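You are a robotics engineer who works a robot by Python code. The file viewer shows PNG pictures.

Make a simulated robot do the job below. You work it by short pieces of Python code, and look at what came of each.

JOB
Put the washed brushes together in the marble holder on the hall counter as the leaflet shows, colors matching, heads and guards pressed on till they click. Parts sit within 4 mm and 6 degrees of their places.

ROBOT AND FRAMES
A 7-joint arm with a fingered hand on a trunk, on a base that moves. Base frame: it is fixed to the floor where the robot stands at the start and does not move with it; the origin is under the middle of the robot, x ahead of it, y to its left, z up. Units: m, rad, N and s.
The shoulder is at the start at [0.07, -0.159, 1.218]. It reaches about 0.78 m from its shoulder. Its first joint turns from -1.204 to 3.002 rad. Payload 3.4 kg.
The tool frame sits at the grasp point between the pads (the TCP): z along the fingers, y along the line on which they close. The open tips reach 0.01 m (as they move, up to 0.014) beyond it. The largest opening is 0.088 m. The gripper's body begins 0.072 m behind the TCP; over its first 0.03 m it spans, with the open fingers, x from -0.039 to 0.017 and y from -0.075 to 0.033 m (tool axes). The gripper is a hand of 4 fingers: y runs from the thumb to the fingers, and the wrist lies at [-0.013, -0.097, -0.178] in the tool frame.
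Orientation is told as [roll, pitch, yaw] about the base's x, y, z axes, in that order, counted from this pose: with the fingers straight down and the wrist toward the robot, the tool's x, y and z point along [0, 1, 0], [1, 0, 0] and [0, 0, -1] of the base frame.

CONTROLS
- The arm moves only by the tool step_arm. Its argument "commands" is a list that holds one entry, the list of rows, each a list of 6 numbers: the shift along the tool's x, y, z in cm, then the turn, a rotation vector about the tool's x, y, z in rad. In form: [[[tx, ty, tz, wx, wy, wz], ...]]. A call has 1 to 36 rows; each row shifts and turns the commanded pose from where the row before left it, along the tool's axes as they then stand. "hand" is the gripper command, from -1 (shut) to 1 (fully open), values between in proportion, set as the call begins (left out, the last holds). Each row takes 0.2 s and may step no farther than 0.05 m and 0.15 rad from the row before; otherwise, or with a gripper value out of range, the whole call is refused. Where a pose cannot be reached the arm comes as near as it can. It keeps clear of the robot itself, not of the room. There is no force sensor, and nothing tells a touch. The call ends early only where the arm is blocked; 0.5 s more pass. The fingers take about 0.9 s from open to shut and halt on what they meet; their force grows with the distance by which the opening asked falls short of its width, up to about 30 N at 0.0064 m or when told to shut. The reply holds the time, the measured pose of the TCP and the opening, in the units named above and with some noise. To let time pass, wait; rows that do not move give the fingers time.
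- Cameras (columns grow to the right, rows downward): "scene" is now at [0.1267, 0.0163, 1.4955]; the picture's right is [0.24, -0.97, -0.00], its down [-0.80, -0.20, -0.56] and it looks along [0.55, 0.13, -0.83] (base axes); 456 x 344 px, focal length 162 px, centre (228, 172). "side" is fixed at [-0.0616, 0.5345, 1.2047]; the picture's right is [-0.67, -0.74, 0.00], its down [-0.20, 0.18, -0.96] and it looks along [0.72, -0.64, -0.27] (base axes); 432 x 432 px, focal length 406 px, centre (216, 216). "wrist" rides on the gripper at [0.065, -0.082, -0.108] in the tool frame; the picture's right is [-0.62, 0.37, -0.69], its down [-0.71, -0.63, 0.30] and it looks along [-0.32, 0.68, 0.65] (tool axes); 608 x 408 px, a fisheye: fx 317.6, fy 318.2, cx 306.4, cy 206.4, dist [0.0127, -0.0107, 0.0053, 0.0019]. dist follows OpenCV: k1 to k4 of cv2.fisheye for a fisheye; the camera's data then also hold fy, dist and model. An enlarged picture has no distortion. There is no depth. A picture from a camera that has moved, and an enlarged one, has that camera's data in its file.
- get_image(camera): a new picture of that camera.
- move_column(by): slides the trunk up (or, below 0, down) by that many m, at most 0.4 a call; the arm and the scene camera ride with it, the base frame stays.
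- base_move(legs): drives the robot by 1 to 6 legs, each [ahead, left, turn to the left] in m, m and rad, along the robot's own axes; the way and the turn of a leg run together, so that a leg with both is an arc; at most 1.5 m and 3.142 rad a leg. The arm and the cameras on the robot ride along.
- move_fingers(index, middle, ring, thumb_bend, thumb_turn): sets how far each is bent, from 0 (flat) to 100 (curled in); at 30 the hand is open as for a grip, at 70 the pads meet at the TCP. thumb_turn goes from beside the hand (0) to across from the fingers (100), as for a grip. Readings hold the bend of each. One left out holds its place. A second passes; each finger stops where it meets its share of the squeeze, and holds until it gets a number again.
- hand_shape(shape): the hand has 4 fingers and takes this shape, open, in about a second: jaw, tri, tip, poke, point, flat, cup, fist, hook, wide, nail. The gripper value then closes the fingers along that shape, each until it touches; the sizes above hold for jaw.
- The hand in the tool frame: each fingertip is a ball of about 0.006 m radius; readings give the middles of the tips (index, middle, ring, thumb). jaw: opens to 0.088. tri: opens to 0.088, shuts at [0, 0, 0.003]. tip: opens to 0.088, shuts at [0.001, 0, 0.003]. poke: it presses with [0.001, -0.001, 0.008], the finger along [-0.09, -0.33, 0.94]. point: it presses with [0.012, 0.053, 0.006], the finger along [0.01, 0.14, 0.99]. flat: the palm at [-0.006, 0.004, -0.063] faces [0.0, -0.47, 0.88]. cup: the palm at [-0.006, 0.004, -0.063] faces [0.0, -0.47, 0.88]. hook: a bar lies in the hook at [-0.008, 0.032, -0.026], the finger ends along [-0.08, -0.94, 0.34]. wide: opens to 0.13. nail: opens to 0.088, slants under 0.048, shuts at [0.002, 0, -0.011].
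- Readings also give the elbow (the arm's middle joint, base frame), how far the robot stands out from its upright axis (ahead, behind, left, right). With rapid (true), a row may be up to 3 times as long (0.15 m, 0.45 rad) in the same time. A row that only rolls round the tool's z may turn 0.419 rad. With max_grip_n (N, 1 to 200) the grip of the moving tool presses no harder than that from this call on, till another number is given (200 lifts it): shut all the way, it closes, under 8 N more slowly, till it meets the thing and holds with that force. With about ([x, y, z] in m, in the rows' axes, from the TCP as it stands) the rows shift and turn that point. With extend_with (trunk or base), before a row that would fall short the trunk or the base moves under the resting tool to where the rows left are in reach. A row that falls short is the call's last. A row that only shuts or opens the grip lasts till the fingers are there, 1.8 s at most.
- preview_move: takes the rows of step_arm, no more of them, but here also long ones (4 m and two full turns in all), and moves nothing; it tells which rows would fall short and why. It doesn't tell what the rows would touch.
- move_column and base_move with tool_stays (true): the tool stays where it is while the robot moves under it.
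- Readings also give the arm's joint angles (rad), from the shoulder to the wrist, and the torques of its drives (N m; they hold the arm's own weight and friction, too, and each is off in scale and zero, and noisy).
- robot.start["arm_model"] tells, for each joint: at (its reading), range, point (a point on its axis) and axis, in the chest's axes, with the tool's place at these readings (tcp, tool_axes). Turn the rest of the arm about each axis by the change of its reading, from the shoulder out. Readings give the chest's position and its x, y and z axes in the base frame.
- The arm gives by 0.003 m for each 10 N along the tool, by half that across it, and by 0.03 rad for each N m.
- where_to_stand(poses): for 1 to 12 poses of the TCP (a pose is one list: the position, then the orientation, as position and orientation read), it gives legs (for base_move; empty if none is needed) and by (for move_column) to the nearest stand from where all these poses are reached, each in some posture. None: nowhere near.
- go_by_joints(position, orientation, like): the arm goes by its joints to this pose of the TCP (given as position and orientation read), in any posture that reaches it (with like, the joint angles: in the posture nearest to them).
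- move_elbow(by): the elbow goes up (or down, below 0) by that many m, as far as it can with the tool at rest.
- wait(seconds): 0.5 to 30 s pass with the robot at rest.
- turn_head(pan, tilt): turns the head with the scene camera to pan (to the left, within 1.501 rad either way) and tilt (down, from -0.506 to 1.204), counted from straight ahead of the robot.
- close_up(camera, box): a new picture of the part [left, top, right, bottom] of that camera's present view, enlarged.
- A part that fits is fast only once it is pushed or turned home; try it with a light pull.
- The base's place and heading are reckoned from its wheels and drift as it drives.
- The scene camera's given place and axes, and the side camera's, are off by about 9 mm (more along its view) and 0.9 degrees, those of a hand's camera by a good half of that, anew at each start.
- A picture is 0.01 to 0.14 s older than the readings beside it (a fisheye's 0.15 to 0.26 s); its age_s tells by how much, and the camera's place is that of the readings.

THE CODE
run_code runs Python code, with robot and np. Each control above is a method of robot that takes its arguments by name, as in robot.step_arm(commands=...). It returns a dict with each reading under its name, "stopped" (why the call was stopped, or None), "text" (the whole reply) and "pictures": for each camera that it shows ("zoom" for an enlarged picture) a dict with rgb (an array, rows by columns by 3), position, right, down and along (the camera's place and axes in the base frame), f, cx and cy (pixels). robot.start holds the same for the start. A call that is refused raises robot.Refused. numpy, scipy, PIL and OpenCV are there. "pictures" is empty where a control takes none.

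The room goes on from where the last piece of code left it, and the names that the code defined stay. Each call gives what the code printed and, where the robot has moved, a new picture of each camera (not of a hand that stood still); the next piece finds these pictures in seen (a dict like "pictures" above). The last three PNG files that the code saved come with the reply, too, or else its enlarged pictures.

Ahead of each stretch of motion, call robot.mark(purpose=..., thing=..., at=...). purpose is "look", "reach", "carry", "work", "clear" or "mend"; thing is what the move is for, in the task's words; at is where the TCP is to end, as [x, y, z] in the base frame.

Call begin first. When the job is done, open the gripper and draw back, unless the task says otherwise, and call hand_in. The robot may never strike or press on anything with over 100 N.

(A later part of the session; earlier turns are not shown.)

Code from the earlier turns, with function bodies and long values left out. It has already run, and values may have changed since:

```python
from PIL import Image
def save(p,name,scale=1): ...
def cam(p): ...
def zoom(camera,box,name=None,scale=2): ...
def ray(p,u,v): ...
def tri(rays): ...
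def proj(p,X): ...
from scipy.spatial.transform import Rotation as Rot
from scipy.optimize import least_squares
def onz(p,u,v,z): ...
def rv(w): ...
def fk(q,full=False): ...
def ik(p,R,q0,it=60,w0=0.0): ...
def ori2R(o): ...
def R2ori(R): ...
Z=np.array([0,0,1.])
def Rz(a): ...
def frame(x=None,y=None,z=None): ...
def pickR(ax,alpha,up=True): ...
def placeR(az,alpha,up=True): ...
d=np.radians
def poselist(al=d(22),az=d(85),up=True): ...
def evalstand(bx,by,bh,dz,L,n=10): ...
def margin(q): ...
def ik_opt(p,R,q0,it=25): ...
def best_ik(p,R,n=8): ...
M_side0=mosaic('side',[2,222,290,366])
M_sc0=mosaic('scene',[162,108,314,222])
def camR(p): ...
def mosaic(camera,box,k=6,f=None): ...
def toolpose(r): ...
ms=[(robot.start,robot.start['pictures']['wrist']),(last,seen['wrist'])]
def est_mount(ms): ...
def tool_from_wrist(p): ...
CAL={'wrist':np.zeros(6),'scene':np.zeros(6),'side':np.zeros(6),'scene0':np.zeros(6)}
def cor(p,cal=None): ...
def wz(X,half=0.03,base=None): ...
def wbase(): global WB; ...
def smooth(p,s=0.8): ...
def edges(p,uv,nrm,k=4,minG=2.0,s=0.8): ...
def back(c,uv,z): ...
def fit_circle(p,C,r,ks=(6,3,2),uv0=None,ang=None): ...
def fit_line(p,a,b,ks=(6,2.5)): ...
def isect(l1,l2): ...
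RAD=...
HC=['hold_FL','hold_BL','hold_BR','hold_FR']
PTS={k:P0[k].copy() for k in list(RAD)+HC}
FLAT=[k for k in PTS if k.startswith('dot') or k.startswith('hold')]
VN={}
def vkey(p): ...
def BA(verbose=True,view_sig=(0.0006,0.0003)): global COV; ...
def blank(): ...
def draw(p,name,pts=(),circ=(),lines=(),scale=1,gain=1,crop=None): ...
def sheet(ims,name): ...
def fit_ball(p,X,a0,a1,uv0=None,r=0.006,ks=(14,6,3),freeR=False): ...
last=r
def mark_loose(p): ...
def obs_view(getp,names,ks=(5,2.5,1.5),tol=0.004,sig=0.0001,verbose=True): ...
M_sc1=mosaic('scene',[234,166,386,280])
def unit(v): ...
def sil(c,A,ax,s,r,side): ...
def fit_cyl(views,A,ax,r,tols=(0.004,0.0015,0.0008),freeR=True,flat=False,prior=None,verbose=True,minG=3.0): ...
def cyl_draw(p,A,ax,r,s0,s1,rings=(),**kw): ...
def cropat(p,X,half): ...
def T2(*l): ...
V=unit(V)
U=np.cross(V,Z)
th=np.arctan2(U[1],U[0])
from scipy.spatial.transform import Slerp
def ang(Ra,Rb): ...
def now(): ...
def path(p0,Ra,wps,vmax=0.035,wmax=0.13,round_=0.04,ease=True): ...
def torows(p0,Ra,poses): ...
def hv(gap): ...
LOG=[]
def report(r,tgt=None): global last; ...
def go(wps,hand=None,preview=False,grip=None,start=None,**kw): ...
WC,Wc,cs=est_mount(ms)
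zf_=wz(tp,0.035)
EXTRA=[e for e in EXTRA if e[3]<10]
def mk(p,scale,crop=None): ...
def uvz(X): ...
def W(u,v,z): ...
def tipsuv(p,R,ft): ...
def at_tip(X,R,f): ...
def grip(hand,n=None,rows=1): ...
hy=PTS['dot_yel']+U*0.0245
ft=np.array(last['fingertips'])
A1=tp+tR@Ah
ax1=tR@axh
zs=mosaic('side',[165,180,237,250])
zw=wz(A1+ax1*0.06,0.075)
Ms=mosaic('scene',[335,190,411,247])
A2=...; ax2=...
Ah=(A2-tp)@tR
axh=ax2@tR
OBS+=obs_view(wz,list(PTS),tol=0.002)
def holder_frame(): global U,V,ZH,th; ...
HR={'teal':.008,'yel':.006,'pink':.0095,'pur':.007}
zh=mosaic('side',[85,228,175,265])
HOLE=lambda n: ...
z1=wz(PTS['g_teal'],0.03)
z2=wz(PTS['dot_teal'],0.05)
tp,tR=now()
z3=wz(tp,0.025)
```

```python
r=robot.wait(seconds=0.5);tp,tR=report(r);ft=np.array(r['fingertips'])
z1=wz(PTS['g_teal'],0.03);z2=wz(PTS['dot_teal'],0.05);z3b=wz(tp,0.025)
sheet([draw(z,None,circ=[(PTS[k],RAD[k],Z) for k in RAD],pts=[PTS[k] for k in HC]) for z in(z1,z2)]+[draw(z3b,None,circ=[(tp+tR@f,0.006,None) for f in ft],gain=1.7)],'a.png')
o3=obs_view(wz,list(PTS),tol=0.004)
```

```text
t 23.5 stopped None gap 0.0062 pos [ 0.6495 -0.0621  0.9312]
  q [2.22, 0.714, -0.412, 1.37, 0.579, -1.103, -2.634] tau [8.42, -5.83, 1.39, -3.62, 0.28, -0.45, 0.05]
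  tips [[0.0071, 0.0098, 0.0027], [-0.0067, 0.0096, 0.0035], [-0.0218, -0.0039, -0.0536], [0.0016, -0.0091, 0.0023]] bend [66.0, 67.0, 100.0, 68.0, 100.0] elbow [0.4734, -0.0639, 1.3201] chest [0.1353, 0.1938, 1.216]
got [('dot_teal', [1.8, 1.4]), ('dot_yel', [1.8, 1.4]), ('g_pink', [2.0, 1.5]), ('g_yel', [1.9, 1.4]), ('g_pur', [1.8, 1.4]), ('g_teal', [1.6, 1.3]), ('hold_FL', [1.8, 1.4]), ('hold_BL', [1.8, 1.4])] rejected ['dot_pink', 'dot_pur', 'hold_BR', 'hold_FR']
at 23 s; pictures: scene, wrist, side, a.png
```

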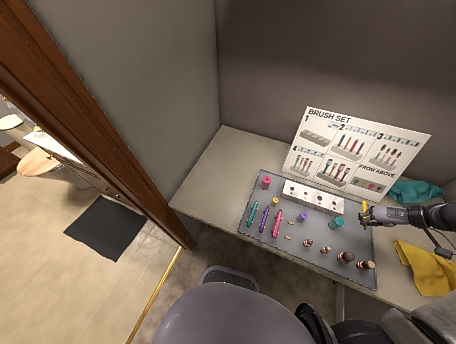

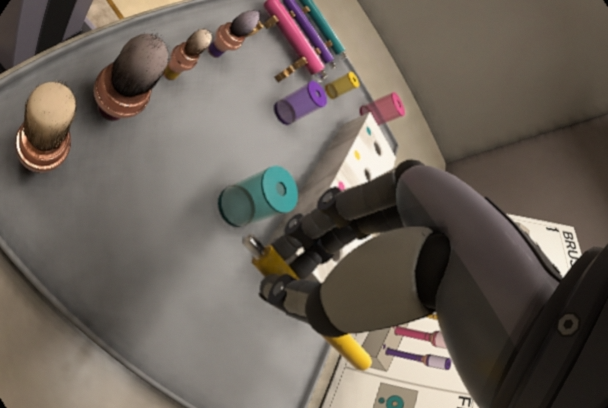

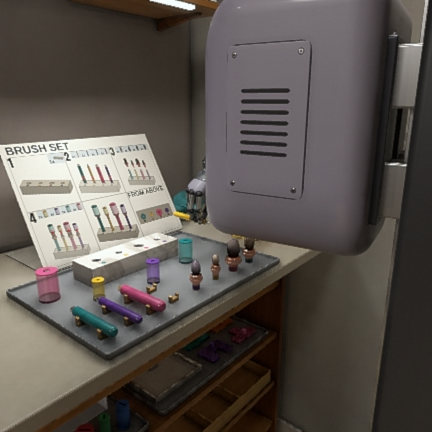

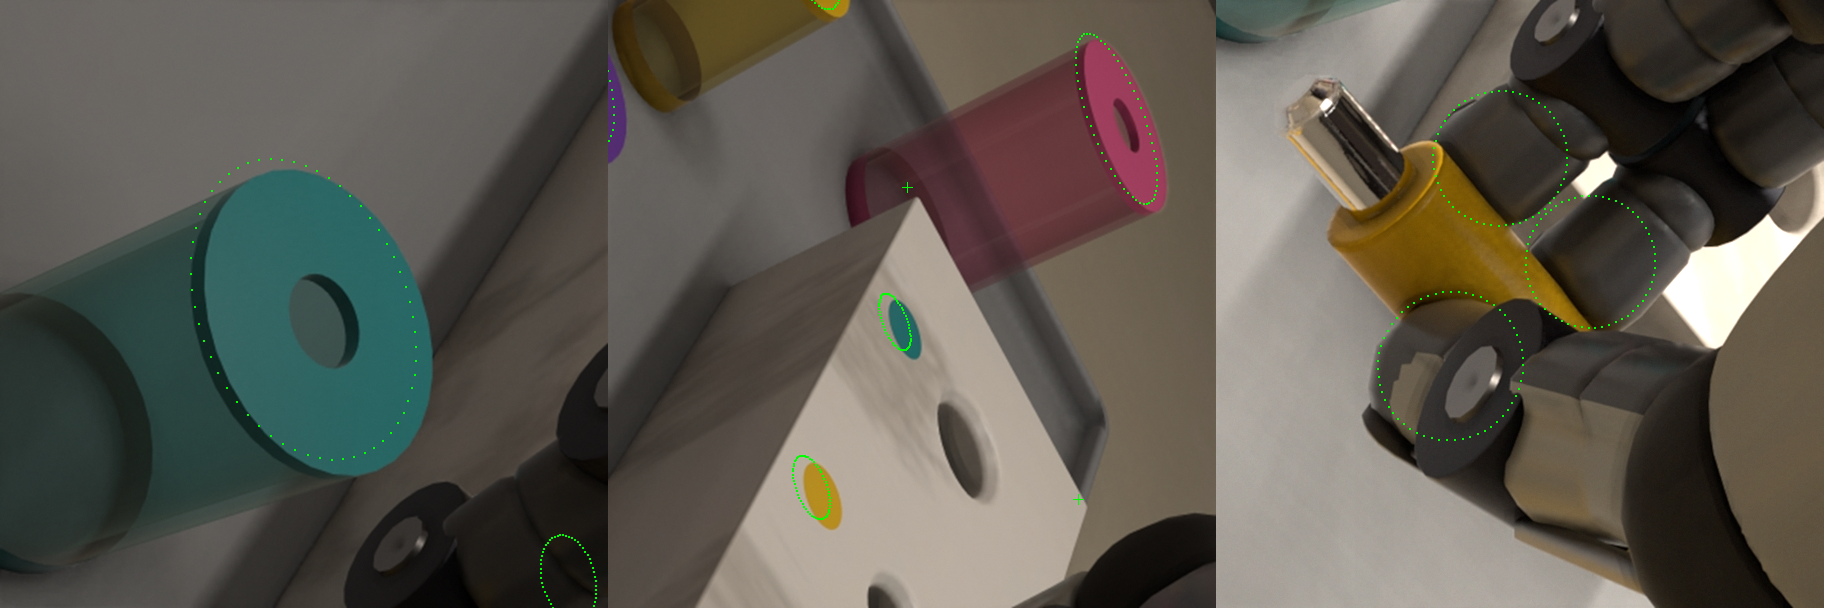

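```python
WCo,Wco=WC.copy(),Wc.copy()
WC,Wc,cs=est_mount(ms);print(np.round(Wc,5),np.round(Wco,5),np.round(np.std(cs,0),5),len(cs),ang(WC,WCo))
# anchors kept in the tool frame
ANCH=[(EXTRA[0][0],np.array([0.0048,0.0488,0.0019]),EXTRA[0][2],8),(EXTRA[1][0],np.array([-0.0091,0.0502,0.0032]),EXTRA[1][2],8),
      (EXTRA[2][0],np.array([0.0076,0.0181,0.0026]),EXTRA[2][2],6),(EXTRA[3][0],np.array([-0.0074,0.0176,0.003]),EXTRA[3][2],6)]
LOOSE={vkey(zf_)}
def BA(verbose=True,view_sig=(0.0006,0.0003)):
    global COV,VN
    EX=[]
    for p,f,uv,sg in ANCH:
        if p['cam']=='wrist': a,b=tool_from_wrist(p);EX.append((p,a+b@f,uv,sg))
        else: EX.append((p,f,uv,sg))
    names=list(PTS);cams=['wrist','scene','side','scene0']
    vks=sorted({vkey(p) for p,*_ in OBS if p['cam'] in('wrist','scene')});vi={k:i for i,k in enumerate(vks)}
    vs=np.array([np.repeat((0.005,0.004) if k in LOOSE else view_sig,3) for k in vks])
    x0=np.r_[np.concatenate([CAL[c] for c in cams]),np.concatenate([PTS[k] for k in names]),np.zeros(6*len(vks))]
    ni={k:i for i,k in enumerate(names)};AL=OBS+EX
    Rs=np.array([camR(p) for p,*_ in AL]);Os=np.array([p['position'] for p,*_ in AL]);Fs=np.array([[p['f'],p['cx'],p['cy']] for p,*_ in AL])
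    ci=np.array([cams.index(p['cam']) for p,*_ in AL]);vv=np.array([vi.get(vkey(p),-1) for p,*_ in OBS]+[-1]*len(EX));pi=np.array([ni[o[1]] for o in OBS]);UV=np.array([o[2] for o in AL]);SG=np.array([o[3] for o in AL])
    XE=np.array([o[1] for o in EX]).reshape(-1,3);n0=24+3*len(names)
    def res(x,split=False):
        cal=x[:24].reshape(4,6);X=x[24:n0].reshape(-1,3);vn=np.vstack([x[n0:].reshape(-1,6),np.zeros(6)])
        dl=cal[ci]+vn[vv];R=Rs@Rot.from_rotvec(dl[:,:3]).as_matrix();O=Os+np.einsum('nij,nj->ni',Rs,dl[:,3:])
        q=np.einsum('nji,nj->ni',R,np.vstack([X[pi],XE])-O);e=q[:,:2]/q[:,2:]*Fs[:,:1]+Fs[:,1:]-UV
        if split: return e
        e=e/SG[:,None];e=e/(1+(e/3)**2)**0.25
        zf=X[[ni[k] for k in FLAT],2]
        return np.r_[e.ravel(),cal[0]/[.006,.006,.006,.003,.003,.004],cal[1]/[.01,.01,.01,.005,.005,.009],cal[2]/[.012,.012,.012,.008,.008,.011],(cal[3]-cal[1])/[.006,.006,.006,.005,.005,.005],(zf-zf.mean())/0.0002,(vn[:-1]/vs).ravel()]
    s=least_squares(res,x0,x_scale=1e-3,method='lm');x=s.x
    COV=np.linalg.inv(s.jac.T@s.jac);sd=np.sqrt(np.diag(COV))
    for i,c in enumerate(cams): CAL[c]=x[6*i:6*i+6]
    old=np.array([PTS[k] for k in names])
    for k in names: PTS[k]=x[24+3*ni[k]:27+3*ni[k]]
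    e=res(x,True);holder_frame()
    if verbose:
        for i,c in enumerate(cams): print(c,np.round(CAL[c]*1e3,1),'sd',np.round(sd[6*i:6*i+6]*1e3,1),'rms px',np.round(np.sqrt((e[ci==i]**2).mean()),2))
        for k in ['dot_teal','dot_pur','g_teal']: print(k,np.round(PTS[k],4),np.round(sd[24+3*ni[k]:27+3*ni[k]]*1e3,1),'moved',np.round((PTS[k]-old[ni[k]])*1e3,1))
        for k,vn in zip(vks,x[n0:].reshape(-1,6)): print('  view',k[0],np.round(k[1:4],3),np.round(vn*1e3,2))
        print('anchors',np.round(e[len(OBS):],1).tolist())
        print('bad',[(AL[i][0]['cam'],AL[i][1],np.round(e[i],1)) for i in range(len(OBS)) if np.abs(e[i]/SG[i]).max()>3.5])
OBS+=o3;BA()
tp,tR=now();zs=mosaic('side',[165,180,237,250]);zw=wz(A2+ax2*0.06,0.075);Ms=mosaic('scene',[335,190,411,247])
A2,ax2,_=fit_cyl([(zw,np.linspace(0.008,0.03,14),(1,-1)),(zw,np.linspace(0.096,0.102,6),(1,-1)),(zs,np.linspace(0.008,0.05,20),(1,-1)),(Ms,np.linspace(0.008,0.035,12),(1,-1))],A2,ax2,0.006,tols=(0.003,0.0015,0.001),freeR=False)
Ah=(A2-tp)@tR;axh=ax2@tR;print('in hand',np.round(Ah,4),np.round(axh,4),'at grip',np.round(Ah+axh*0.09,4))
sheet([cyl_draw(zw,A2,ax2,0.006,0,0.105,rings=[(0.105,0.006)],gain=1.4,scale=1.2),draw(zs,None,circ=[(tp+tR@f,0.006,None) for f in ft]+[(A2+ax2*0.105,0.006,ax2)],gain=1.8,scale=2.5,crop=[0,80,300,330])],'a.png')
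```

```text
[ 0.06591 -0.08221 -0.10765] [ 0.06593 -0.0826  -0.10761] [0.0008  0.00087 0.00077] 13 0.000880038925599208
wrist [ 2.3 -2.3  4.1  6.  -2.7  2.4] sd [3.3 1.6 2.5 0.4 0.7 0.8] rms px 1.46
scene [  9.   -1.1 -14.9  -3.8   1.5   8.5] sd [3.4 3.6 3.  2.9 2.8 2.9] rms px 0.15
side [-4.   6.9 -2.9 -0.7 -0.6  5.9] sd [2.  3.5 2.2 3.4 2.  4.6] rms px 0.17
scene0 [ 10.1  -0.5 -15.   -4.9   4.1   6.1] sd [4.  4.  3.1 3.6 3.2 3.3] rms px 0.11
dot_teal [0.6512 0.1886 0.8899] [1.  1.6 1. ] moved [ 1.9 -2.2  1.7]
dot_pur [0.6757 0.0237 0.8899] [0.6 0.9 1. ] moved [ 1.5 -0.9  1.7]
g_teal [6.278e-01 2.000e-04 8.986e-01] [0.5 0.8 0.9] moved [ 1.9 -0.7  1.7]
  view scene [0.25  0.248 1.496] [ 0.02 -0.01 -0.05 -0.01 -0.    0.02]
  view wrist [ 0.551 -0.083  1.201] [-0.04  0.03  0.22  0.04 -0.01  0.03]
  view wrist [ 0.562 -0.205  1.048] [ 0.47  0.56 -0.43  1.84  1.23  0.91]
  view wrist [ 0.586 -0.155  1.032] [ 0.07 -0.1  -0.17 -0.03 -0.05 -0.02]
anchors [[3.1, 5.2], [-0.5, -6.0], [-0.6, -2.7], [0.5, 4.9]]
bad []
cyl [ 0.7392 -0.0518  0.9289] [-0.9921 -0.1231 -0.0232] 0.00598 sd [0.05 0.06 1.6  2.11 0.01] res mm [('wri', 14, -0.05, 0.06), ('wri', 14, 0.12, 0.14), ('wri', 6, -0.11, 0.11), ('wri', 6, 0.11, 0.11), ('sid', 20, 0.18, 0.19), ('sid', 20, -0.15, 0.15), ('sce', 12, -0.48, 0.48), ('sce', 12, 0.09, 0.11)]
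in hand [-0.0896 -0.0025  0.0114] [ 0.9967  0.0239 -0.0778] at grip [ 0.0001 -0.0004  0.0044]
at 23 s; pictures: a.png
```

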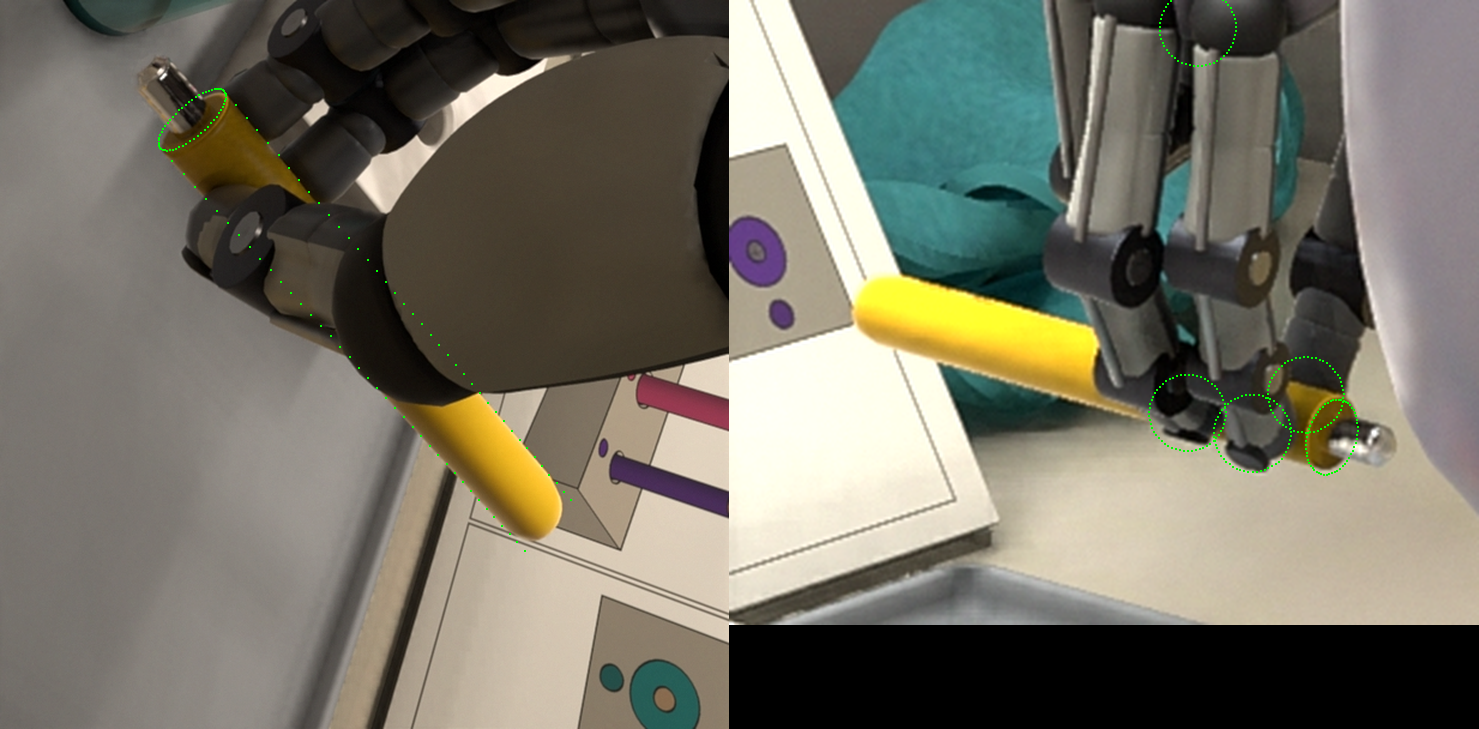

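```python
ZT=ZH-0.0415
HANDS=[((0.007,0.011,0.003),.006),((0.008,0.017,-0.008),.007),((0.009,0.025,-0.025),.008),((0.011,0.025,-0.06),.009),
((-0.007,0.011,0.003),.006),((-0.008,0.017,-0.008),.007),((-0.009,0.027,-0.025),.008),((-0.009,0.027,-0.062),.009),
((-0.026,0.018,-0.035),.008),((-0.029,0.022,-0.062),.010),((-0.009,0.0,-0.078),.029),((-0.01,-0.03,-0.098),.029),
((0,-0.011,0.002),.007),((0,-0.022,-0.015),.008),((0.003,-0.032,-0.048),.016),((-0.013,-0.062,-0.13),.038),((-0.013,-0.097,-0.178),.045),((0.068,-0.094,-0.12),.028)]
HN=['i_tip','i_dip','i_pip','i_mcp','m_tip','m_dip','m_pip','m_mcp','r_pip','r_mcp','palm','palm2','t_tip','t_ip','t_bulge','flange','wrist','cam']
HEADXY={}
for n,l in {'pur':[(M_side0,1,1165,342),(M_sc0,1.5,677,662)],'yel':[(M_side0,1,1282,279),(M_sc0,1.5,797,674)],'pink':[(M_side0,1,1388,231),(M_sc0,1.5,919,684)],'teal':[(M_side0,1,1482,184),(M_sc0,1.5,1042,696)]}.items():
    HEADXY[n]=T2(*l)[0];print(n,np.round(HEADXY[n],4),uvz(HEADXY[n]))
OB={'g_'+n:(PTS['g_'+n][:2],RAD['g_'+n],PTS['g_'+n][2]) for n in HR}
OB.update({'h_'+n:(HEADXY[n][:2],r_,ZT+h) for n,r_,h in[('pur',.013,.063),('yel',.011,.056),('pink',.019,.077),('teal',.016,.069)]})
def dist_obs(X):
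    o={}
    for k,(c,r_,zt) in OB.items():
        dr=np.linalg.norm(X[:2]-c)-r_;dz=X[2]-zt;o[k]=np.hypot(max(dr,0),max(dz,0)) if max(dr,dz)>0 else max(dr,dz)
    q=np.array([(X-PTS['hold_FR'])@U,(X-PTS['hold_FR'])@V,X[2]]);e=np.maximum(np.array([0,0,0])-q,q-np.array([0.0715,0.234,ZH]));o['holder']=np.linalg.norm(np.maximum(e,0)) if e.max()>0 else e.max()
    o['tray']=X[2]-ZT
    o['leaflet']=(0.135+(X[2]-0.845)*0.53-q[0])*0.88 if X[2]<1.13 else 1
    return o
def clear(poses,held=(),gap=0.01,top=4):
    best={}
    for i,(p,R) in enumerate(poses):
        for nm,(c,r_) in list(zip(HN,HANDS))+[('held%d'%j,h) for j,h in enumerate(held)]:
            c=np.array(c,float)
            if nm[:2] in('i_','m_','t_') and nm[2:] in('tip','dip','pip','ip'): c[1]+=np.sign(c[1])*(gap-0.01)/2*(1 if nm[2:] in('tip','dip') else 0.5)
            for k,v in dist_obs(p+R@c).items():
                if (nm,k) not in best or v-r_<best[nm,k][0]: best[nm,k]=(v-r_,i)
    print('clearance:',[(k,round(v[0]*1e3),v[1]) for k,v in sorted(best.items(),key=lambda x:x[1][0])[:top]])
def align(R,axh,to=Z):
    a=R@axh;w=np.cross(a,to);s=np.linalg.norm(w)
    return rv(w/s*np.arctan2(s,a@to))@R if s>1e-9 else R
def go(wps,hand=None,preview=False,grip=None,start=None,settle=2,held=(),gap=0.01,**kw):
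    p0,Ra=start or now();poses=path(p0,Ra,wps,**kw);rows=torows(p0,Ra,poses)+[[0.]*6]*settle
    if preview:
        clear(poses,held,gap);print(len(rows),robot.preview_move(commands=[rows])['text'].split('\nfingertips')[0]);return
    a={}
    if hand is not None: a['hand']=hand
    if grip is not None: a['max_grip_n']=grip
    r=robot.step_arm(commands=[rows],**a);LOG.append((wps,r['t']))
    return report(r,wps[-1])
def report(r,tgt=None):
    global last
    last=r;p,R=now()
    s='t %.1f stopped %s gap %.4f pos %s'%(r['t'],r['stopped'],r['finger_gap'],np.round(p,4))
    if tgt is not None: s+=' err mm %s rot mrad %s'%(np.round((p-tgt[0])*1e3,1),np.round(Rot.from_matrix(R@tgt[1].T).as_rotvec()*1e3,1))
    print(s);print('  q',r['joint angles'],'tau',r['joint torques']);print('  tips',r['fingertips'],'bend',r['bend'],'elbow',r['elbow'],'chest',r['chest position'])
    extra=[l for l in r['text'].split('\n') if ':' not in l or l.split(':')[0] not in r]
    if extra: print('  ',extra)
    return p,R
Rp=align(placeR(d(98),d(5)),axh);Hy=HOLE('yel')
pre=Hy+Z*0.012-Rp@Ah
Rmid=Slerp([0,1],Rot.from_matrix([tR,Rp]))(0.45).as_matrix()
mid=tp*0.6+pre*0.4;mid[2]=pre[2]+0.03
heldy=[(Ah+axh*s,0.006) for s in(0.006,0.04)]
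wps=[(mid,Rmid),(pre+Z*0.025,Rp),(pre,Rp)]
go(wps,preview=True,held=heldy)
clear([(pre-Z*0.047,Rp)],gap=0.03)
```

```text
pur [0.5034 0.0718 0.8692] [-151.1  105.6  869.2]
yel [0.5108 0.0133 0.8717] [-152.4   46.7  871.7]
pink [ 0.5204 -0.0461  0.8705] [-151.7  -13.4  870.5]
teal [ 0.5291 -0.1049  0.8707] [-151.7  -72.9  870.7]
clearance: [(('held0', 'holder'), 12, 17), (('i_tip', 'g_teal'), 43, 0), (('held1', 'holder'), 46, 17), (('m_tip', 'g_teal'), 47, 0)]
20 every row is in reach
clearance: [(('flange', 'g_teal'), 9, 0), (('flange', 'holder'), 13, 0), (('r_mcp', 'holder'), 22, 0), (('palm2', 'holder'), 23, 0)]
at 23 s; pictures: scene, wrist, side
```

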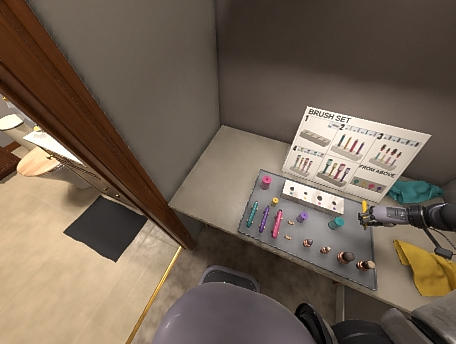

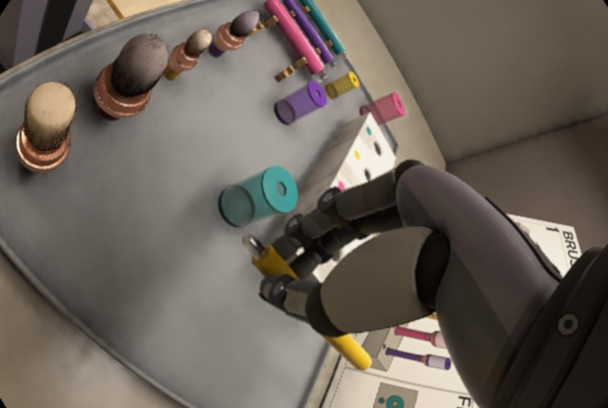

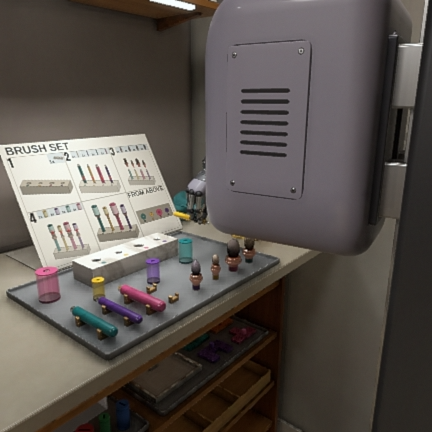

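```python
def path(p0,Ra,wps,vmax=0.035,wmax=0.13,round_=1.2,ease=True):
    """poses along waypoints (position, rotation[, step per row]); corners rounded over round_ rows"""
    P=[np.array(p0)]+[np.array(w[0],float) for w in wps];Rs=[Ra]+[w[1] for w in wps]
    seg=[max(np.linalg.norm(P[i+1]-P[i])/(wps[i][2] if len(wps[i])>2 else vmax),ang(Rs[i],Rs[i+1])/wmax,1e-3) for i in range(len(wps))]
    S=np.r_[0,np.cumsum(seg)];ss=np.linspace(0,S[-1],600)
    pp=np.array([np.interp(ss,S,np.array(P)[:,k]) for k in range(3)]).T
    qq=Slerp(S,Rot.from_matrix(Rs))(np.clip(ss,0,S[-1])).as_quat()
    for i in range(1,len(qq)):
        if qq[i]@qq[i-1]<0: qq[i]*=-1
    if len(wps)>1 and round_>0:
        h=int(round_/(ss[1]-ss[0]));p2=pp.copy();q2=qq.copy()
        for i in range(len(ss)):
            k=min(h,i,len(ss)-1-i);p2[i]=pp[i-k:i+k+1].mean(0);q2[i]=qq[i-k:i+k+1].mean(0)
        pp,qq=p2,q2
    tot=S[-1]
    if ease and tot>1.5:
        n=int(np.ceil(tot+1.6));v=np.ones(n);v[0]=0.5;v[-1]=0.3
        if n>3: v[-2]=0.65
    else:
        n=max(1,int(np.ceil(tot-1e-6)));v=np.ones(n)
    sv=np.cumsum(v)/v.sum()*tot
    return [(np.array([np.interp(s,ss,pp[:,k]) for k in range(3)]),Rot.from_quat([np.interp(s,ss,qq[:,k]) for k in range(4)]).as_matrix()) for s in sv]
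Rp=align(placeR(d(112),d(5)),axh);pre=Hy+Z*0.012-Rp@Ah
Rmid=Slerp([0,1],Rot.from_matrix([tR,Rp]))(0.45).as_matrix();mid=tp*0.6+pre*0.4;mid[2]=pre[2]+0.02
wps=[(mid,Rmid),(pre+Z*0.022,Rp),(pre,Rp,0.01)]
go(wps,preview=True,held=heldy);clear([(pre-Z*0.047,Rp)],gap=0.03)
robot.mark(purpose='carry',thing='yellow brush handle',at=list(pre-Z*0.045))
go(wps)
def zat(camera,X,half):
    base=dict({'side':M_side0,'scene':robot.get_image(camera='scene')['pictures']['scene'] if camera=='scene' else None}[camera]);base['cam']=camera
    if camera=='side': base.update(f=406.42,cx=216,cy=216)
    cr=cropat(base,X,half);return mosaic(camera,cr)
tp,tR=now();A2=tp+tR@Ah;ax2=tR@axh
zs=zat('side',A2+ax2*0.05,0.075);Ms=zat('scene',A2+ax2*0.04,0.06);zw=wz(A2+ax2*0.04,0.08)
kw=dict(rings=[(0.105,0.006),(0,0.004)],gain=1.3)
sheet([cyl_draw(zw,A2,ax2,0.006,0,0.105,scale=1.3,**kw),cyl_draw(zs,A2,ax2,0.006,0,0.105,scale=1.8,**kw),cyl_draw(Ms,A2,ax2,0.006,0,0.105,scale=2.5,**kw)],'a.png')
```

```text
clearance: [(('held0', 'holder'), 12, 18), (('i_tip', 'g_teal'), 43, 0), (('held1', 'holder'), 46, 18), (('m_tip', 'g_teal'), 46, 0)]
21 every row is in reach
clearance: [(('flange', 'holder'), 13, 0), (('palm2', 'holder'), 23, 0), (('palm', 'holder'), 23, 0), (('r_mcp', 'holder'), 23, 0)]
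t 27.8 stopped None gap 0.0066 pos [0.6857 0.134  0.9897] err mm [-0.5  0.4 -2.2] rot mrad [ 2.4 -0.9  0.4]
  q [1.709, 0.649, 0.031, 1.108, 1.293, -1.564, -1.058] tau [10.52, -1.12, 2.01, -3.11, 0.41, -0.62, -0.03]
  tips [[0.0071, 0.0098, 0.0027], [-0.0063, 0.0096, 0.0035], [-0.0215, -0.0029, -0.0556], [0.0008, -0.0087, 0.0023]] bend [67.0, 67.0, 100.0, 68.0, 100.0] elbow [0.5115, -0.0306, 1.2184] chest [0.1355, 0.1941, 1.2163]
at 28 s; pictures: scene, wrist, side
```

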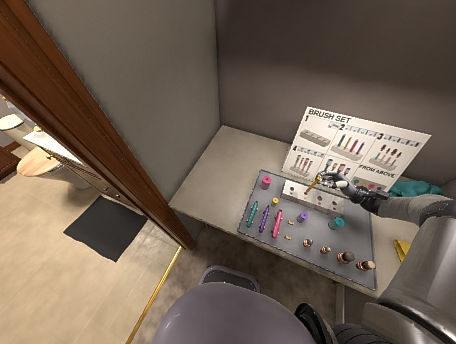

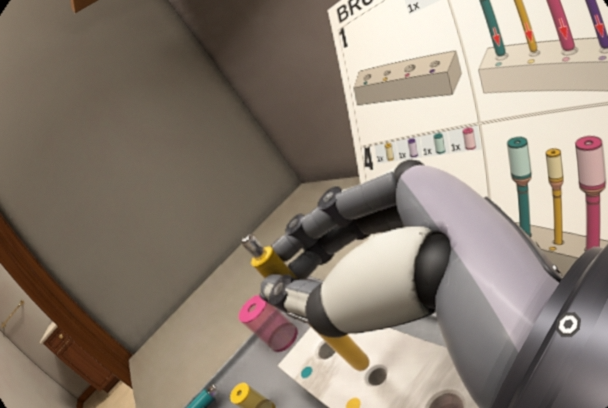

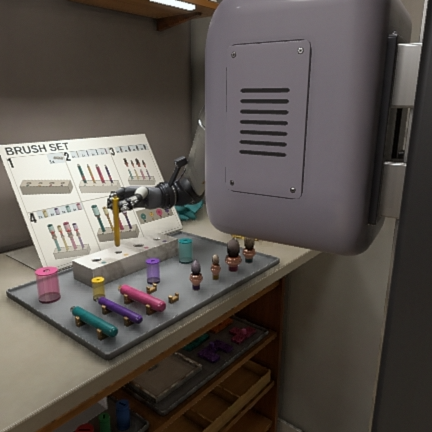

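```python
o3=obs_view(wz,list(PTS),tol=0.003);OBS+=o3;BA()
tp,tR=now();A2=tp+tR@Ah;ax2=tR@axh
zs=zat('side',A2+ax2*0.05,0.075);Ms=zat('scene',A2+ax2*0.04,0.06);zw=wz(A2+ax2*0.04,0.08);zb=wz(A2,0.03)
A2,ax2,_=fit_cyl([(zb,np.linspace(0.008,0.028,14),(1,-1)),(zw,np.linspace(0.096,0.102,6),(1,-1)),(zs,np.linspace(0.008,0.1,30),(1,-1)),(Ms,np.linspace(0.008,0.07,20),(1,-1))],A2,ax2,0.006,tols=(0.003,0.0015,0.001),freeR=False)
Hy=HOLE('yel');print('butt - hole',np.round((A2-Hy)*1e3,1),'tilt deg',np.degrees(np.arccos(ax2[2])))
kw=dict(rings=[(0.105,0.006),(0,0.004)],gain=1.3)
def hole_draw(im,p,n,scale,crop=None): return im
sheet([draw(zb,None,circ=[(Hy,0.0085,Z),(A2,0.004,ax2),(A2+ax2*0.005,0.006,ax2)],scale=1.2),cyl_draw(zs,A2,ax2,0.006,0,0.105,scale=1.8,**kw),cyl_draw(Ms,A2,ax2,0.006,0,0.105,scale=2.5,**kw)],'b.png')
```

```text
got [] rejected ['dot_teal', 'g_pink', 'g_yel', 'hold_FL', 'hold_BL']
wrist [ 2.3 -2.3  4.1  6.  -2.7  2.4] sd [3.3 1.6 2.5 0.4 0.7 0.8] rms px 1.46
scene [  9.   -1.1 -14.9  -3.8   1.5   8.5] sd [3.4 3.6 3.  2.9 2.8 2.9] rms px 0.15
side [-4.   6.9 -2.9 -0.7 -0.6  5.9] sd [2.  3.5 2.2 3.4 2.  4.6] rms px 0.17
scene0 [ 10.1  -0.5 -15.   -4.9   4.1   6.1] sd [4.  4.  3.1 3.6 3.2 3.3] rms px 0.11
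dot_teal [0.6512 0.1886 0.8899] [1.  1.6 1. ] moved [ 0. -0. -0.]
dot_pur [0.6757 0.0237 0.8899] [0.6 0.9 1. ] moved [ 0. -0. -0.]
g_teal [6.278e-01 2.000e-04 8.986e-01] [0.5 0.8 0.9] moved [ 0. -0. -0.]
  view scene [0.25  0.248 1.496] [ 0.02 -0.01 -0.05 -0.01 -0.    0.02]
  view wrist [ 0.551 -0.083  1.201] [-0.04  0.03  0.22  0.04 -0.01  0.03]
  view wrist [ 0.562 -0.205  1.048] [ 0.47  0.56 -0.43  1.84  1.23  0.91]
  view wrist [ 0.586 -0.155  1.032] [ 0.07 -0.1  -0.17 -0.03 -0.05 -0.02]
anchors [[3.1, 5.2], [-0.5, -6.0], [-0.6, -2.7], [0.5, 4.9]]
bad []
cyl [0.6824 0.1398 0.8995] [ 0.0022 -0.0224  0.9997] 0.00594 sd [0.06 0.03 1.18 0.61 0.01] res mm [('wri', 14, -0.04, 0.04), ('wri', 14, 0.04, 0.05), ('wri', 6, 0.0, 0.0), ('sid', 27, -0.12, 0.28), ('sid', 30, 0.06, 0.17), ('sce', 20, -0.17, 0.22), ('sce', 19, 0.6, 0.6)]
butt - hole [-1.3  2.6  9.8] tilt deg 1.2876142987026271
at 28 s; pictures: b.png
```

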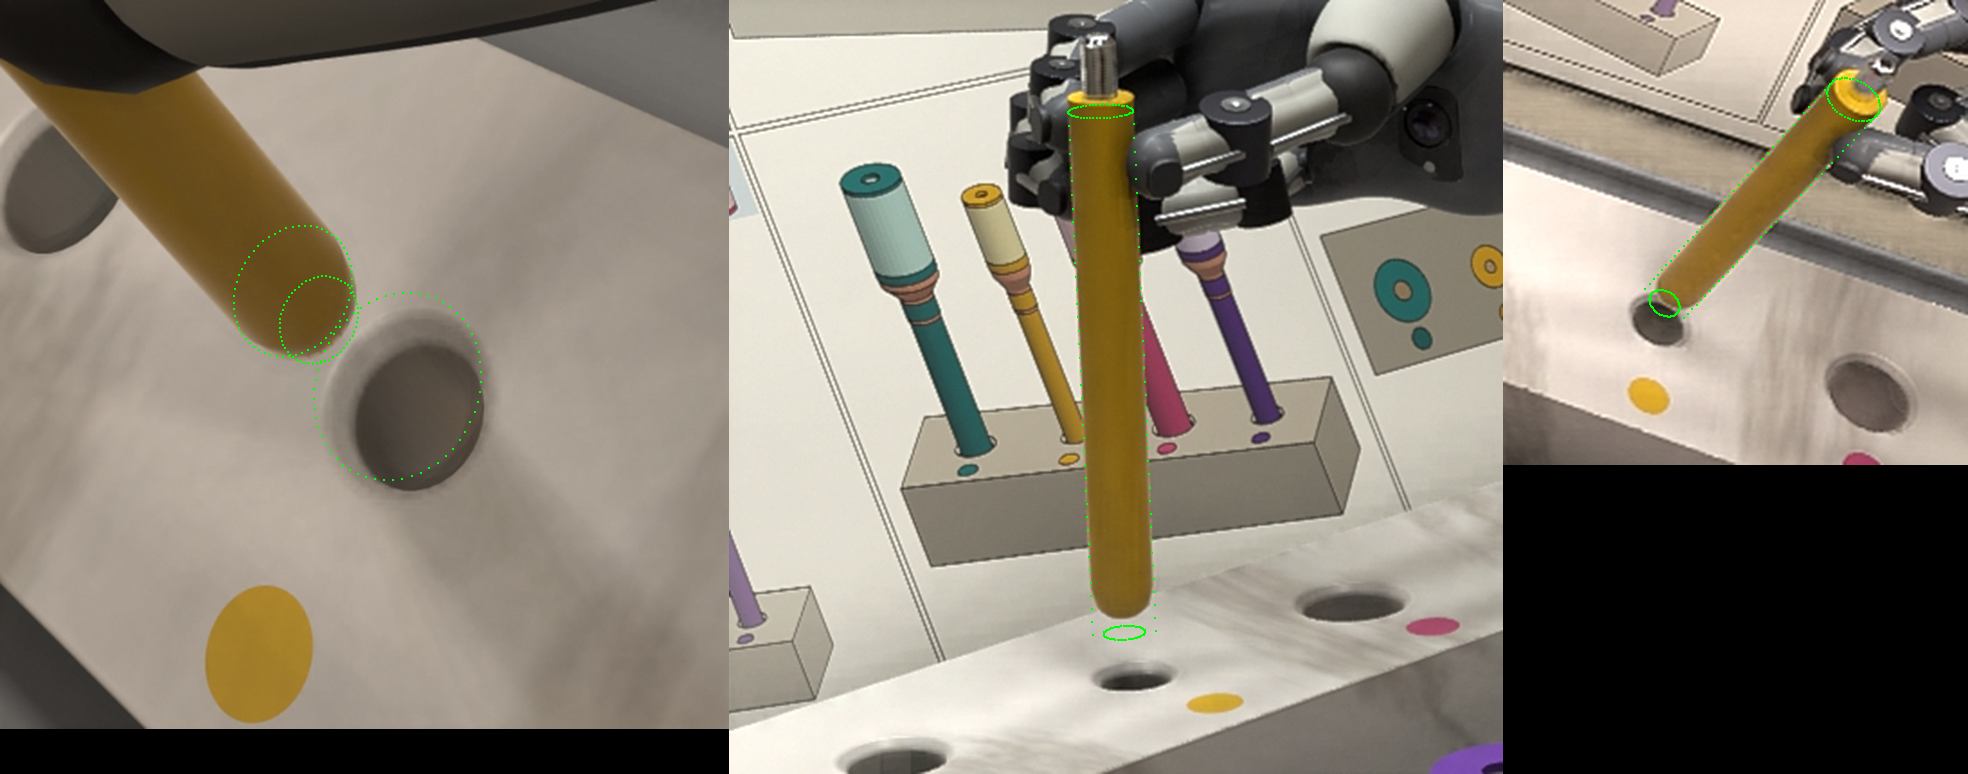

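```python
def wz(X,half=0.03,base=None,hmin=45):
    b=base or WB; c=cor(b)
    if (X-c['position'])@c['along']<0.02: return None
    uv=proj(c,X);dist=np.linalg.norm(X-c['position']);h=min(max(318*half/dist,hmin),200)
    if not(2<uv[0]<606 and 2<uv[1]<406): return None
    x0=np.clip(uv[0]-h,0,608-2*h);y0=np.clip(uv[1]-h,0,408-2*h)
    z=dict(robot.close_up(camera='wrist',box=[float(x) for x in(x0,y0,x0+2*h,y0+2*h)])['pictures']['zoom']);z['cam']='wrist';return z
wbase()
o3=obs_view(wz,list(PTS),tol=0.003)
ims=[]
for k in['dot_teal','dot_yel','g_pink']:
    z=wz(PTS[k],0.02);o=fit_circle(z,PTS[k],RAD[k],ks=(25,8,3));print(k,z['f'],None if o is None else (np.round(o[1]-PTS[k],4),np.round(o[2:],4)));ims.append(draw(z,None,circ=[(PTS[k],RAD[k],Z)]))
sheet(ims,'c.png')
```

```text
got [] rejected ['dot_teal', 'dot_yel', 'g_pink', 'g_yel', 'hold_FL', 'hold_BL']
dot_teal 1635.6 (array([ 0.0001, -0.0036,  0.    ]), array([0.0053, 0.1082, 1.    ]))
dot_yel 1560.7 (array([-0.0002, -0.002 ,  0.    ]), array([0.0053, 0.1105, 0.8056]))
g_pink 1829.1 (array([ 0.0004, -0.0081,  0.    ]), array([0.0182, 0.1533, 0.9444]))
at 28 s; pictures: c.png
```

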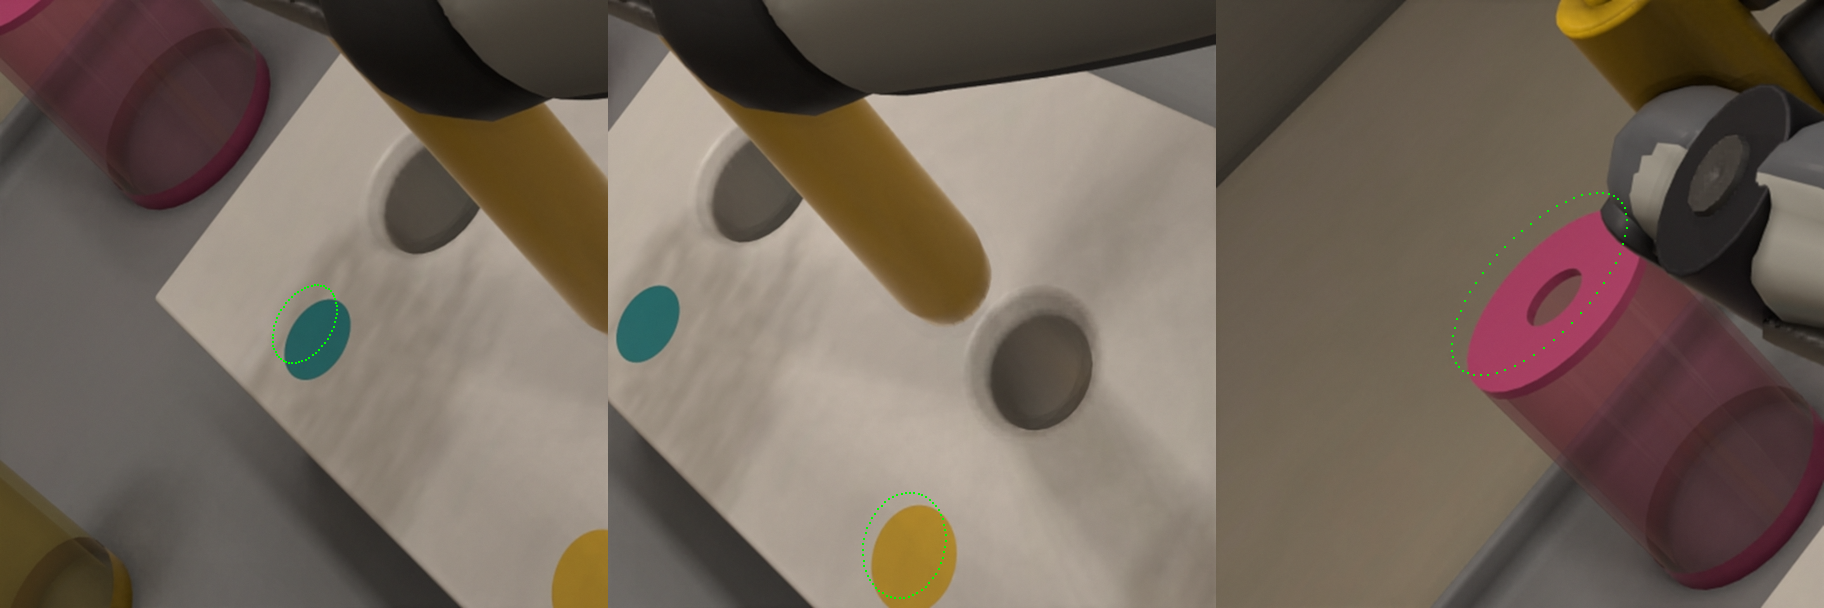

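```python
def wz(X,half=0.03,base=None,hmin=45):
    b=base or WB; c=cor(b)
    if (X-c['position'])@c['along']<0.02: return None
    uv=proj(c,X);dist=np.linalg.norm(X-c['position']);h=min(max(318*half/dist,hmin),200)
    if not(2<uv[0]<606 and 2<uv[1]<406): return None
    if min(uv[0],uv[1],608-uv[0],408-uv[1])<25: h=max(h,60)
    x0=np.clip(uv[0]-h,0,608-2*h);y0=np.clip(uv[1]-h,0,408-2*h)
    z=dict(robot.close_up(camera='wrist',box=[float(x) for x in(x0,y0,x0+2*h,y0+2*h)])['pictures']['zoom']);z['cam']='wrist';return z
o3=obs_view(wz,list(PTS),tol=0.006);OBS+=o3;BA()
o4=obs_view(wz,[k for k in PTS if k not in[o[1] for o in o3]],tol=0.002)
if o4: OBS+=o4;BA()
tp,tR=now();A2=tp+tR@Ah;ax2=tR@axh
A2,ax2,_=fit_cyl([(zb,np.linspace(0.008,0.028,14),(1,-1)),(zw,np.linspace(0.096,0.102,6),(1,-1)),(zs,np.linspace(0.01,0.1,30),(1,-1)),(Ms,np.linspace(0.01,0.07,20),(1,-1))],A2,ax2,0.006,tols=(0.003,0.0015,0.001),freeR=False)
Hy=HOLE('yel');print('butt - hole',np.round((A2-Hy)*1e3,1),'tilt deg',np.degrees(np.arccos(ax2[2])))
sheet([draw(zb,None,circ=[(Hy,0.0085,Z),(A2,0.004,ax2),(A2+ax2*0.005,0.006,ax2)],scale=1.2),cyl_draw(zs,A2,ax2,0.006,0,0.105,scale=1.8,**kw),draw(zs,None,circ=[(tp+tR@f,0.006,None) for f in last['fingertips']],scale=4,crop=[120,0,290,180],gain=1.6)],'a.png')
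```

```text
got [('dot_teal', [1.9, 2.4]), ('dot_yel', [1.4, 2.0]), ('g_pink', [2.8, 3.0]), ('g_yel', [2.8, 2.2]), ('hold_FL', [2.6, 2.2])] rejected ['hold_BL']
wrist [ 1.8 -6.3  2.7  5.4 -3.4  2.8] sd [1.1 0.9 1.3 0.3 0.3 0.5] rms px 4.31
scene [  8.2  -1.7 -17.1  -8.5   2.4   7.3] sd [3.2 3.2 1.4 2.  2.5 2.1] rms px 0.15
side [-3.9  5.4 -5.3  0.   2.6 -0.8] sd [1.9 1.9 1.9 1.8 1.9 2.5] rms px 0.16
scene0 [  8.9   0.5 -17.2  -8.5   6.    3.5] sd [3.9 3.7 1.4 3.  3.1 2. ] rms px 0.11
dot_teal [0.6503 0.1917 0.8862] [0.4 0.8 0.6] moved [-0.9  3.1 -3.7]
dot_pur [0.6754 0.0257 0.8863] [0.3 0.5 0.6] moved [-0.3  2.  -3.6]
g_teal [0.6271 0.0019 0.8953] [0.3 0.4 0.6] moved [-0.6  1.8 -3.3]
  view scene [0.25  0.248 1.496] [ 0.02 -0.03 -0.06 -0.03 -0.    0.02]
  view wrist [ 0.551 -0.083  1.201] [-0.21  0.05 -0.01 -0.16 -0.01  0.14]
  view wrist [ 0.562 -0.205  1.048] [ 0.84  1.32 -0.24  1.29  1.4   0.84]
  view wrist [ 0.586 -0.155  1.032] [ 0.08 -0.21 -0.19 -0.29  0.    0.11]
  view wrist [0.665 0.003 1.062] [ 0.41 -0.4   0.25 -0.19 -0.43 -0.2 ]
anchors [[20.1, 13.0], [16.3, 1.9], [8.5, 2.2], [9.5, 9.9]]
bad []
got [] rejected ['hold_BL']
cyl [0.6823 0.1422 0.8995] [ 0.0013 -0.0177  0.9998] 0.00598 sd [0.07 0.03 1.21 0.6  0.01] res mm [('wri', 14, -0.0, 0.01), ('wri', 14, -0.01, 0.03), ('wri', 6, 0.0, 0.0), ('sid', 26, 0.02, 0.28), ('sid', 30, 0.04, 0.12), ('sce', 20, -0.23, 0.28), ('sce', 20, 0.48, 0.51)]
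butt - hole [-0.7  2.1 13.5] tilt deg 1.0153240606996399
at 28 s; pictures: none, as the robot has not moved
```

```python
def sheet(ims,name):
    W_=sum(i.width for i in ims);H=max(i.height for i in ims);o=Image.new('RGB',(W_,H));x=0
    for i in ims: o.paste(i,(x,0));x+=i.width
    s=min(1,1900/W_,1400/H)
    if s<1: o=o.resize((int(W_*s),int(H*s)),Image.LANCZOS)
    o.save(name)
AN0=ANCH;ANCH=[(p,f,uv,300) for p,f,uv,sg in AN0];BA()
print([a[0]['f'] for a in ANCH])
tp,tR=now();ft=np.array(last['fingertips']);zt_=wz(tp,0.025)
sheet([draw(zt_,None,circ=[(tp+tR@f,0.006,None) for f in ft],gain=1.5),draw(zs,None,circ=[(tp+tR@f,0.006,None) for f in ft],scale=4,crop=[120,0,290,180],gain=1.6),draw(Ms,None,circ=[(tp+tR@f,0.006,None) for f in ft],scale=6,crop=[90,0,190,100],gain=1.3)],'a.png')
```

```text
wrist [ 1.7 -6.1  2.3  4.5 -3.8  2.6] sd [1.1 0.9 1.3 0.4 0.4 0.5] rms px 6.63
scene [ 10.   -2.3 -17.3  -9.5   3.8   6.4] sd [3.2 3.2 1.4 2.  2.5 2.1] rms px 0.15
side [-4.   4.4 -4.3  1.   3.3 -2.7] sd [1.9 1.9 1.9 1.8 1.9 2.5] rms px 0.15
scene0 [ 10.4   0.1 -17.1  -9.1   7.9   2.9] sd [3.9 3.7 1.4 3.  3.1 2. ] rms px 0.1
dot_teal [0.6499 0.1926 0.8857] [0.4 0.8 0.6] moved [-0.4  0.9 -0.5]
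dot_pur [0.675  0.0263 0.8857] [0.4 0.5 0.6] moved [-0.4  0.7 -0.6]
g_teal [0.6267 0.0026 0.8946] [0.3 0.5 0.6] moved [-0.4  0.6 -0.7]
  view scene [0.25  0.248 1.496] [ 0.03 -0.03 -0.06 -0.04 -0.    0.02]
  view wrist [ 0.551 -0.083  1.201] [-0.2   0.01  0.08 -0.05  0.11 -0.01]
  view wrist [ 0.562 -0.205  1.048] [1.1  1.23 0.19 1.64 1.44 0.72]
  view wrist [ 0.586 -0.155  1.032] [ 0.14  0.02 -0.07  0.05 -0.04  0.14]
  view wrist [0.665 0.003 1.062] [ 0.06 -0.11  0.    0.03 -0.12 -0.12]
anchors [[30.4, 18.3], [26.1, 6.9], [14.8, 5.1], [15.5, 12.7]]
bad []
[2268.1, 2268.1, 1196.9, 1196.9]
at 28 s; pictures: a.png
```

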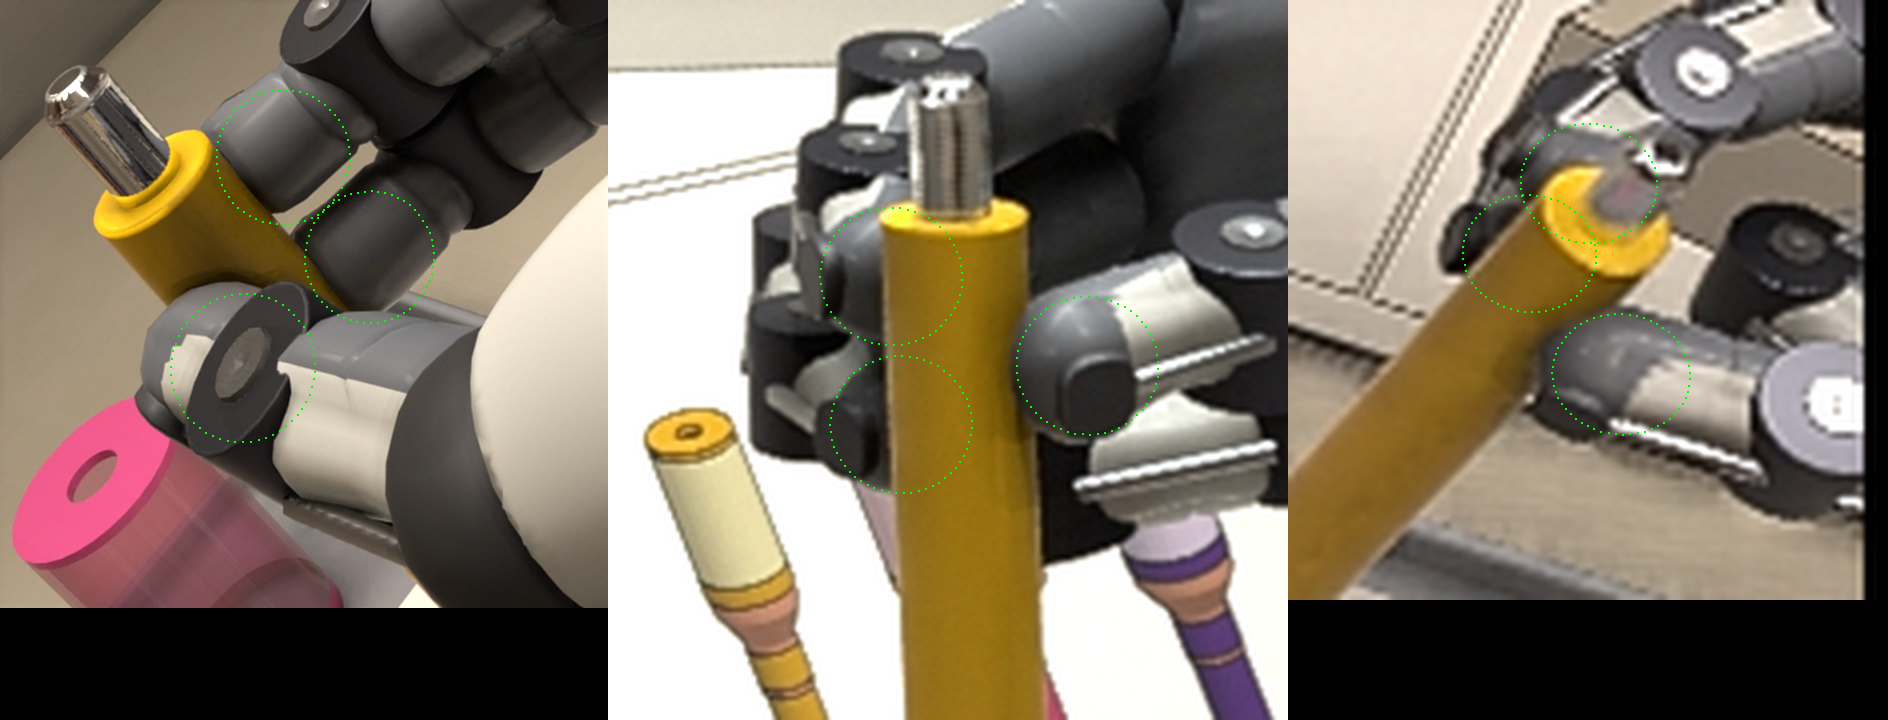

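```python
ZT=ZH-0.0415
tp,tR=now();A2=tp+tR@Ah;ax2=tR@axh
A2,ax2,_=fit_cyl([(zb,np.linspace(0.008,0.028,14),(1,-1)),(zw,np.linspace(0.096,0.102,6),(1,-1)),(zs,np.linspace(0.01,0.1,30),(1,-1)),(Ms,np.linspace(0.01,0.07,20),(1,-1))],A2,ax2,0.006,tols=(0.003,0.0015,0.001),freeR=False)
Hy=HOLE('yel');print('butt - hole',np.round((A2-Hy)*1e3,1),'tilt deg',np.degrees(np.arccos(ax2[2])))
sheet([draw(zb,None,circ=[(Hy,0.0085,Z),(A2,0.004,ax2),(A2+ax2*0.005,0.006,ax2)],scale=1.2),cyl_draw(zs,A2,ax2,0.006,0,0.105,scale=1.8,**kw),cyl_draw(Ms,A2,ax2,0.006,0,0.105,scale=2.5,**kw)],'a.png')
```

```text
cyl [0.6819 0.1423 0.8996] [ 7.000e-04 -2.840e-02  9.996e-01] 0.00597 sd [0.18 0.05 2.76 0.8  0.01] res mm [('wri', 14, -0.03, 0.03), ('wri', 14, 0.02, 0.02), ('wri', 6, 0.0, 0.01), ('sid', 11, 0.03, 0.21), ('sce', 4, 0.97, 0.97), ('sce', 4, -0.07, 0.07)]
butt - hole [-0.6  1.4 14. ] tilt deg 1.6256426736592386
at 28 s; pictures: a.png
```

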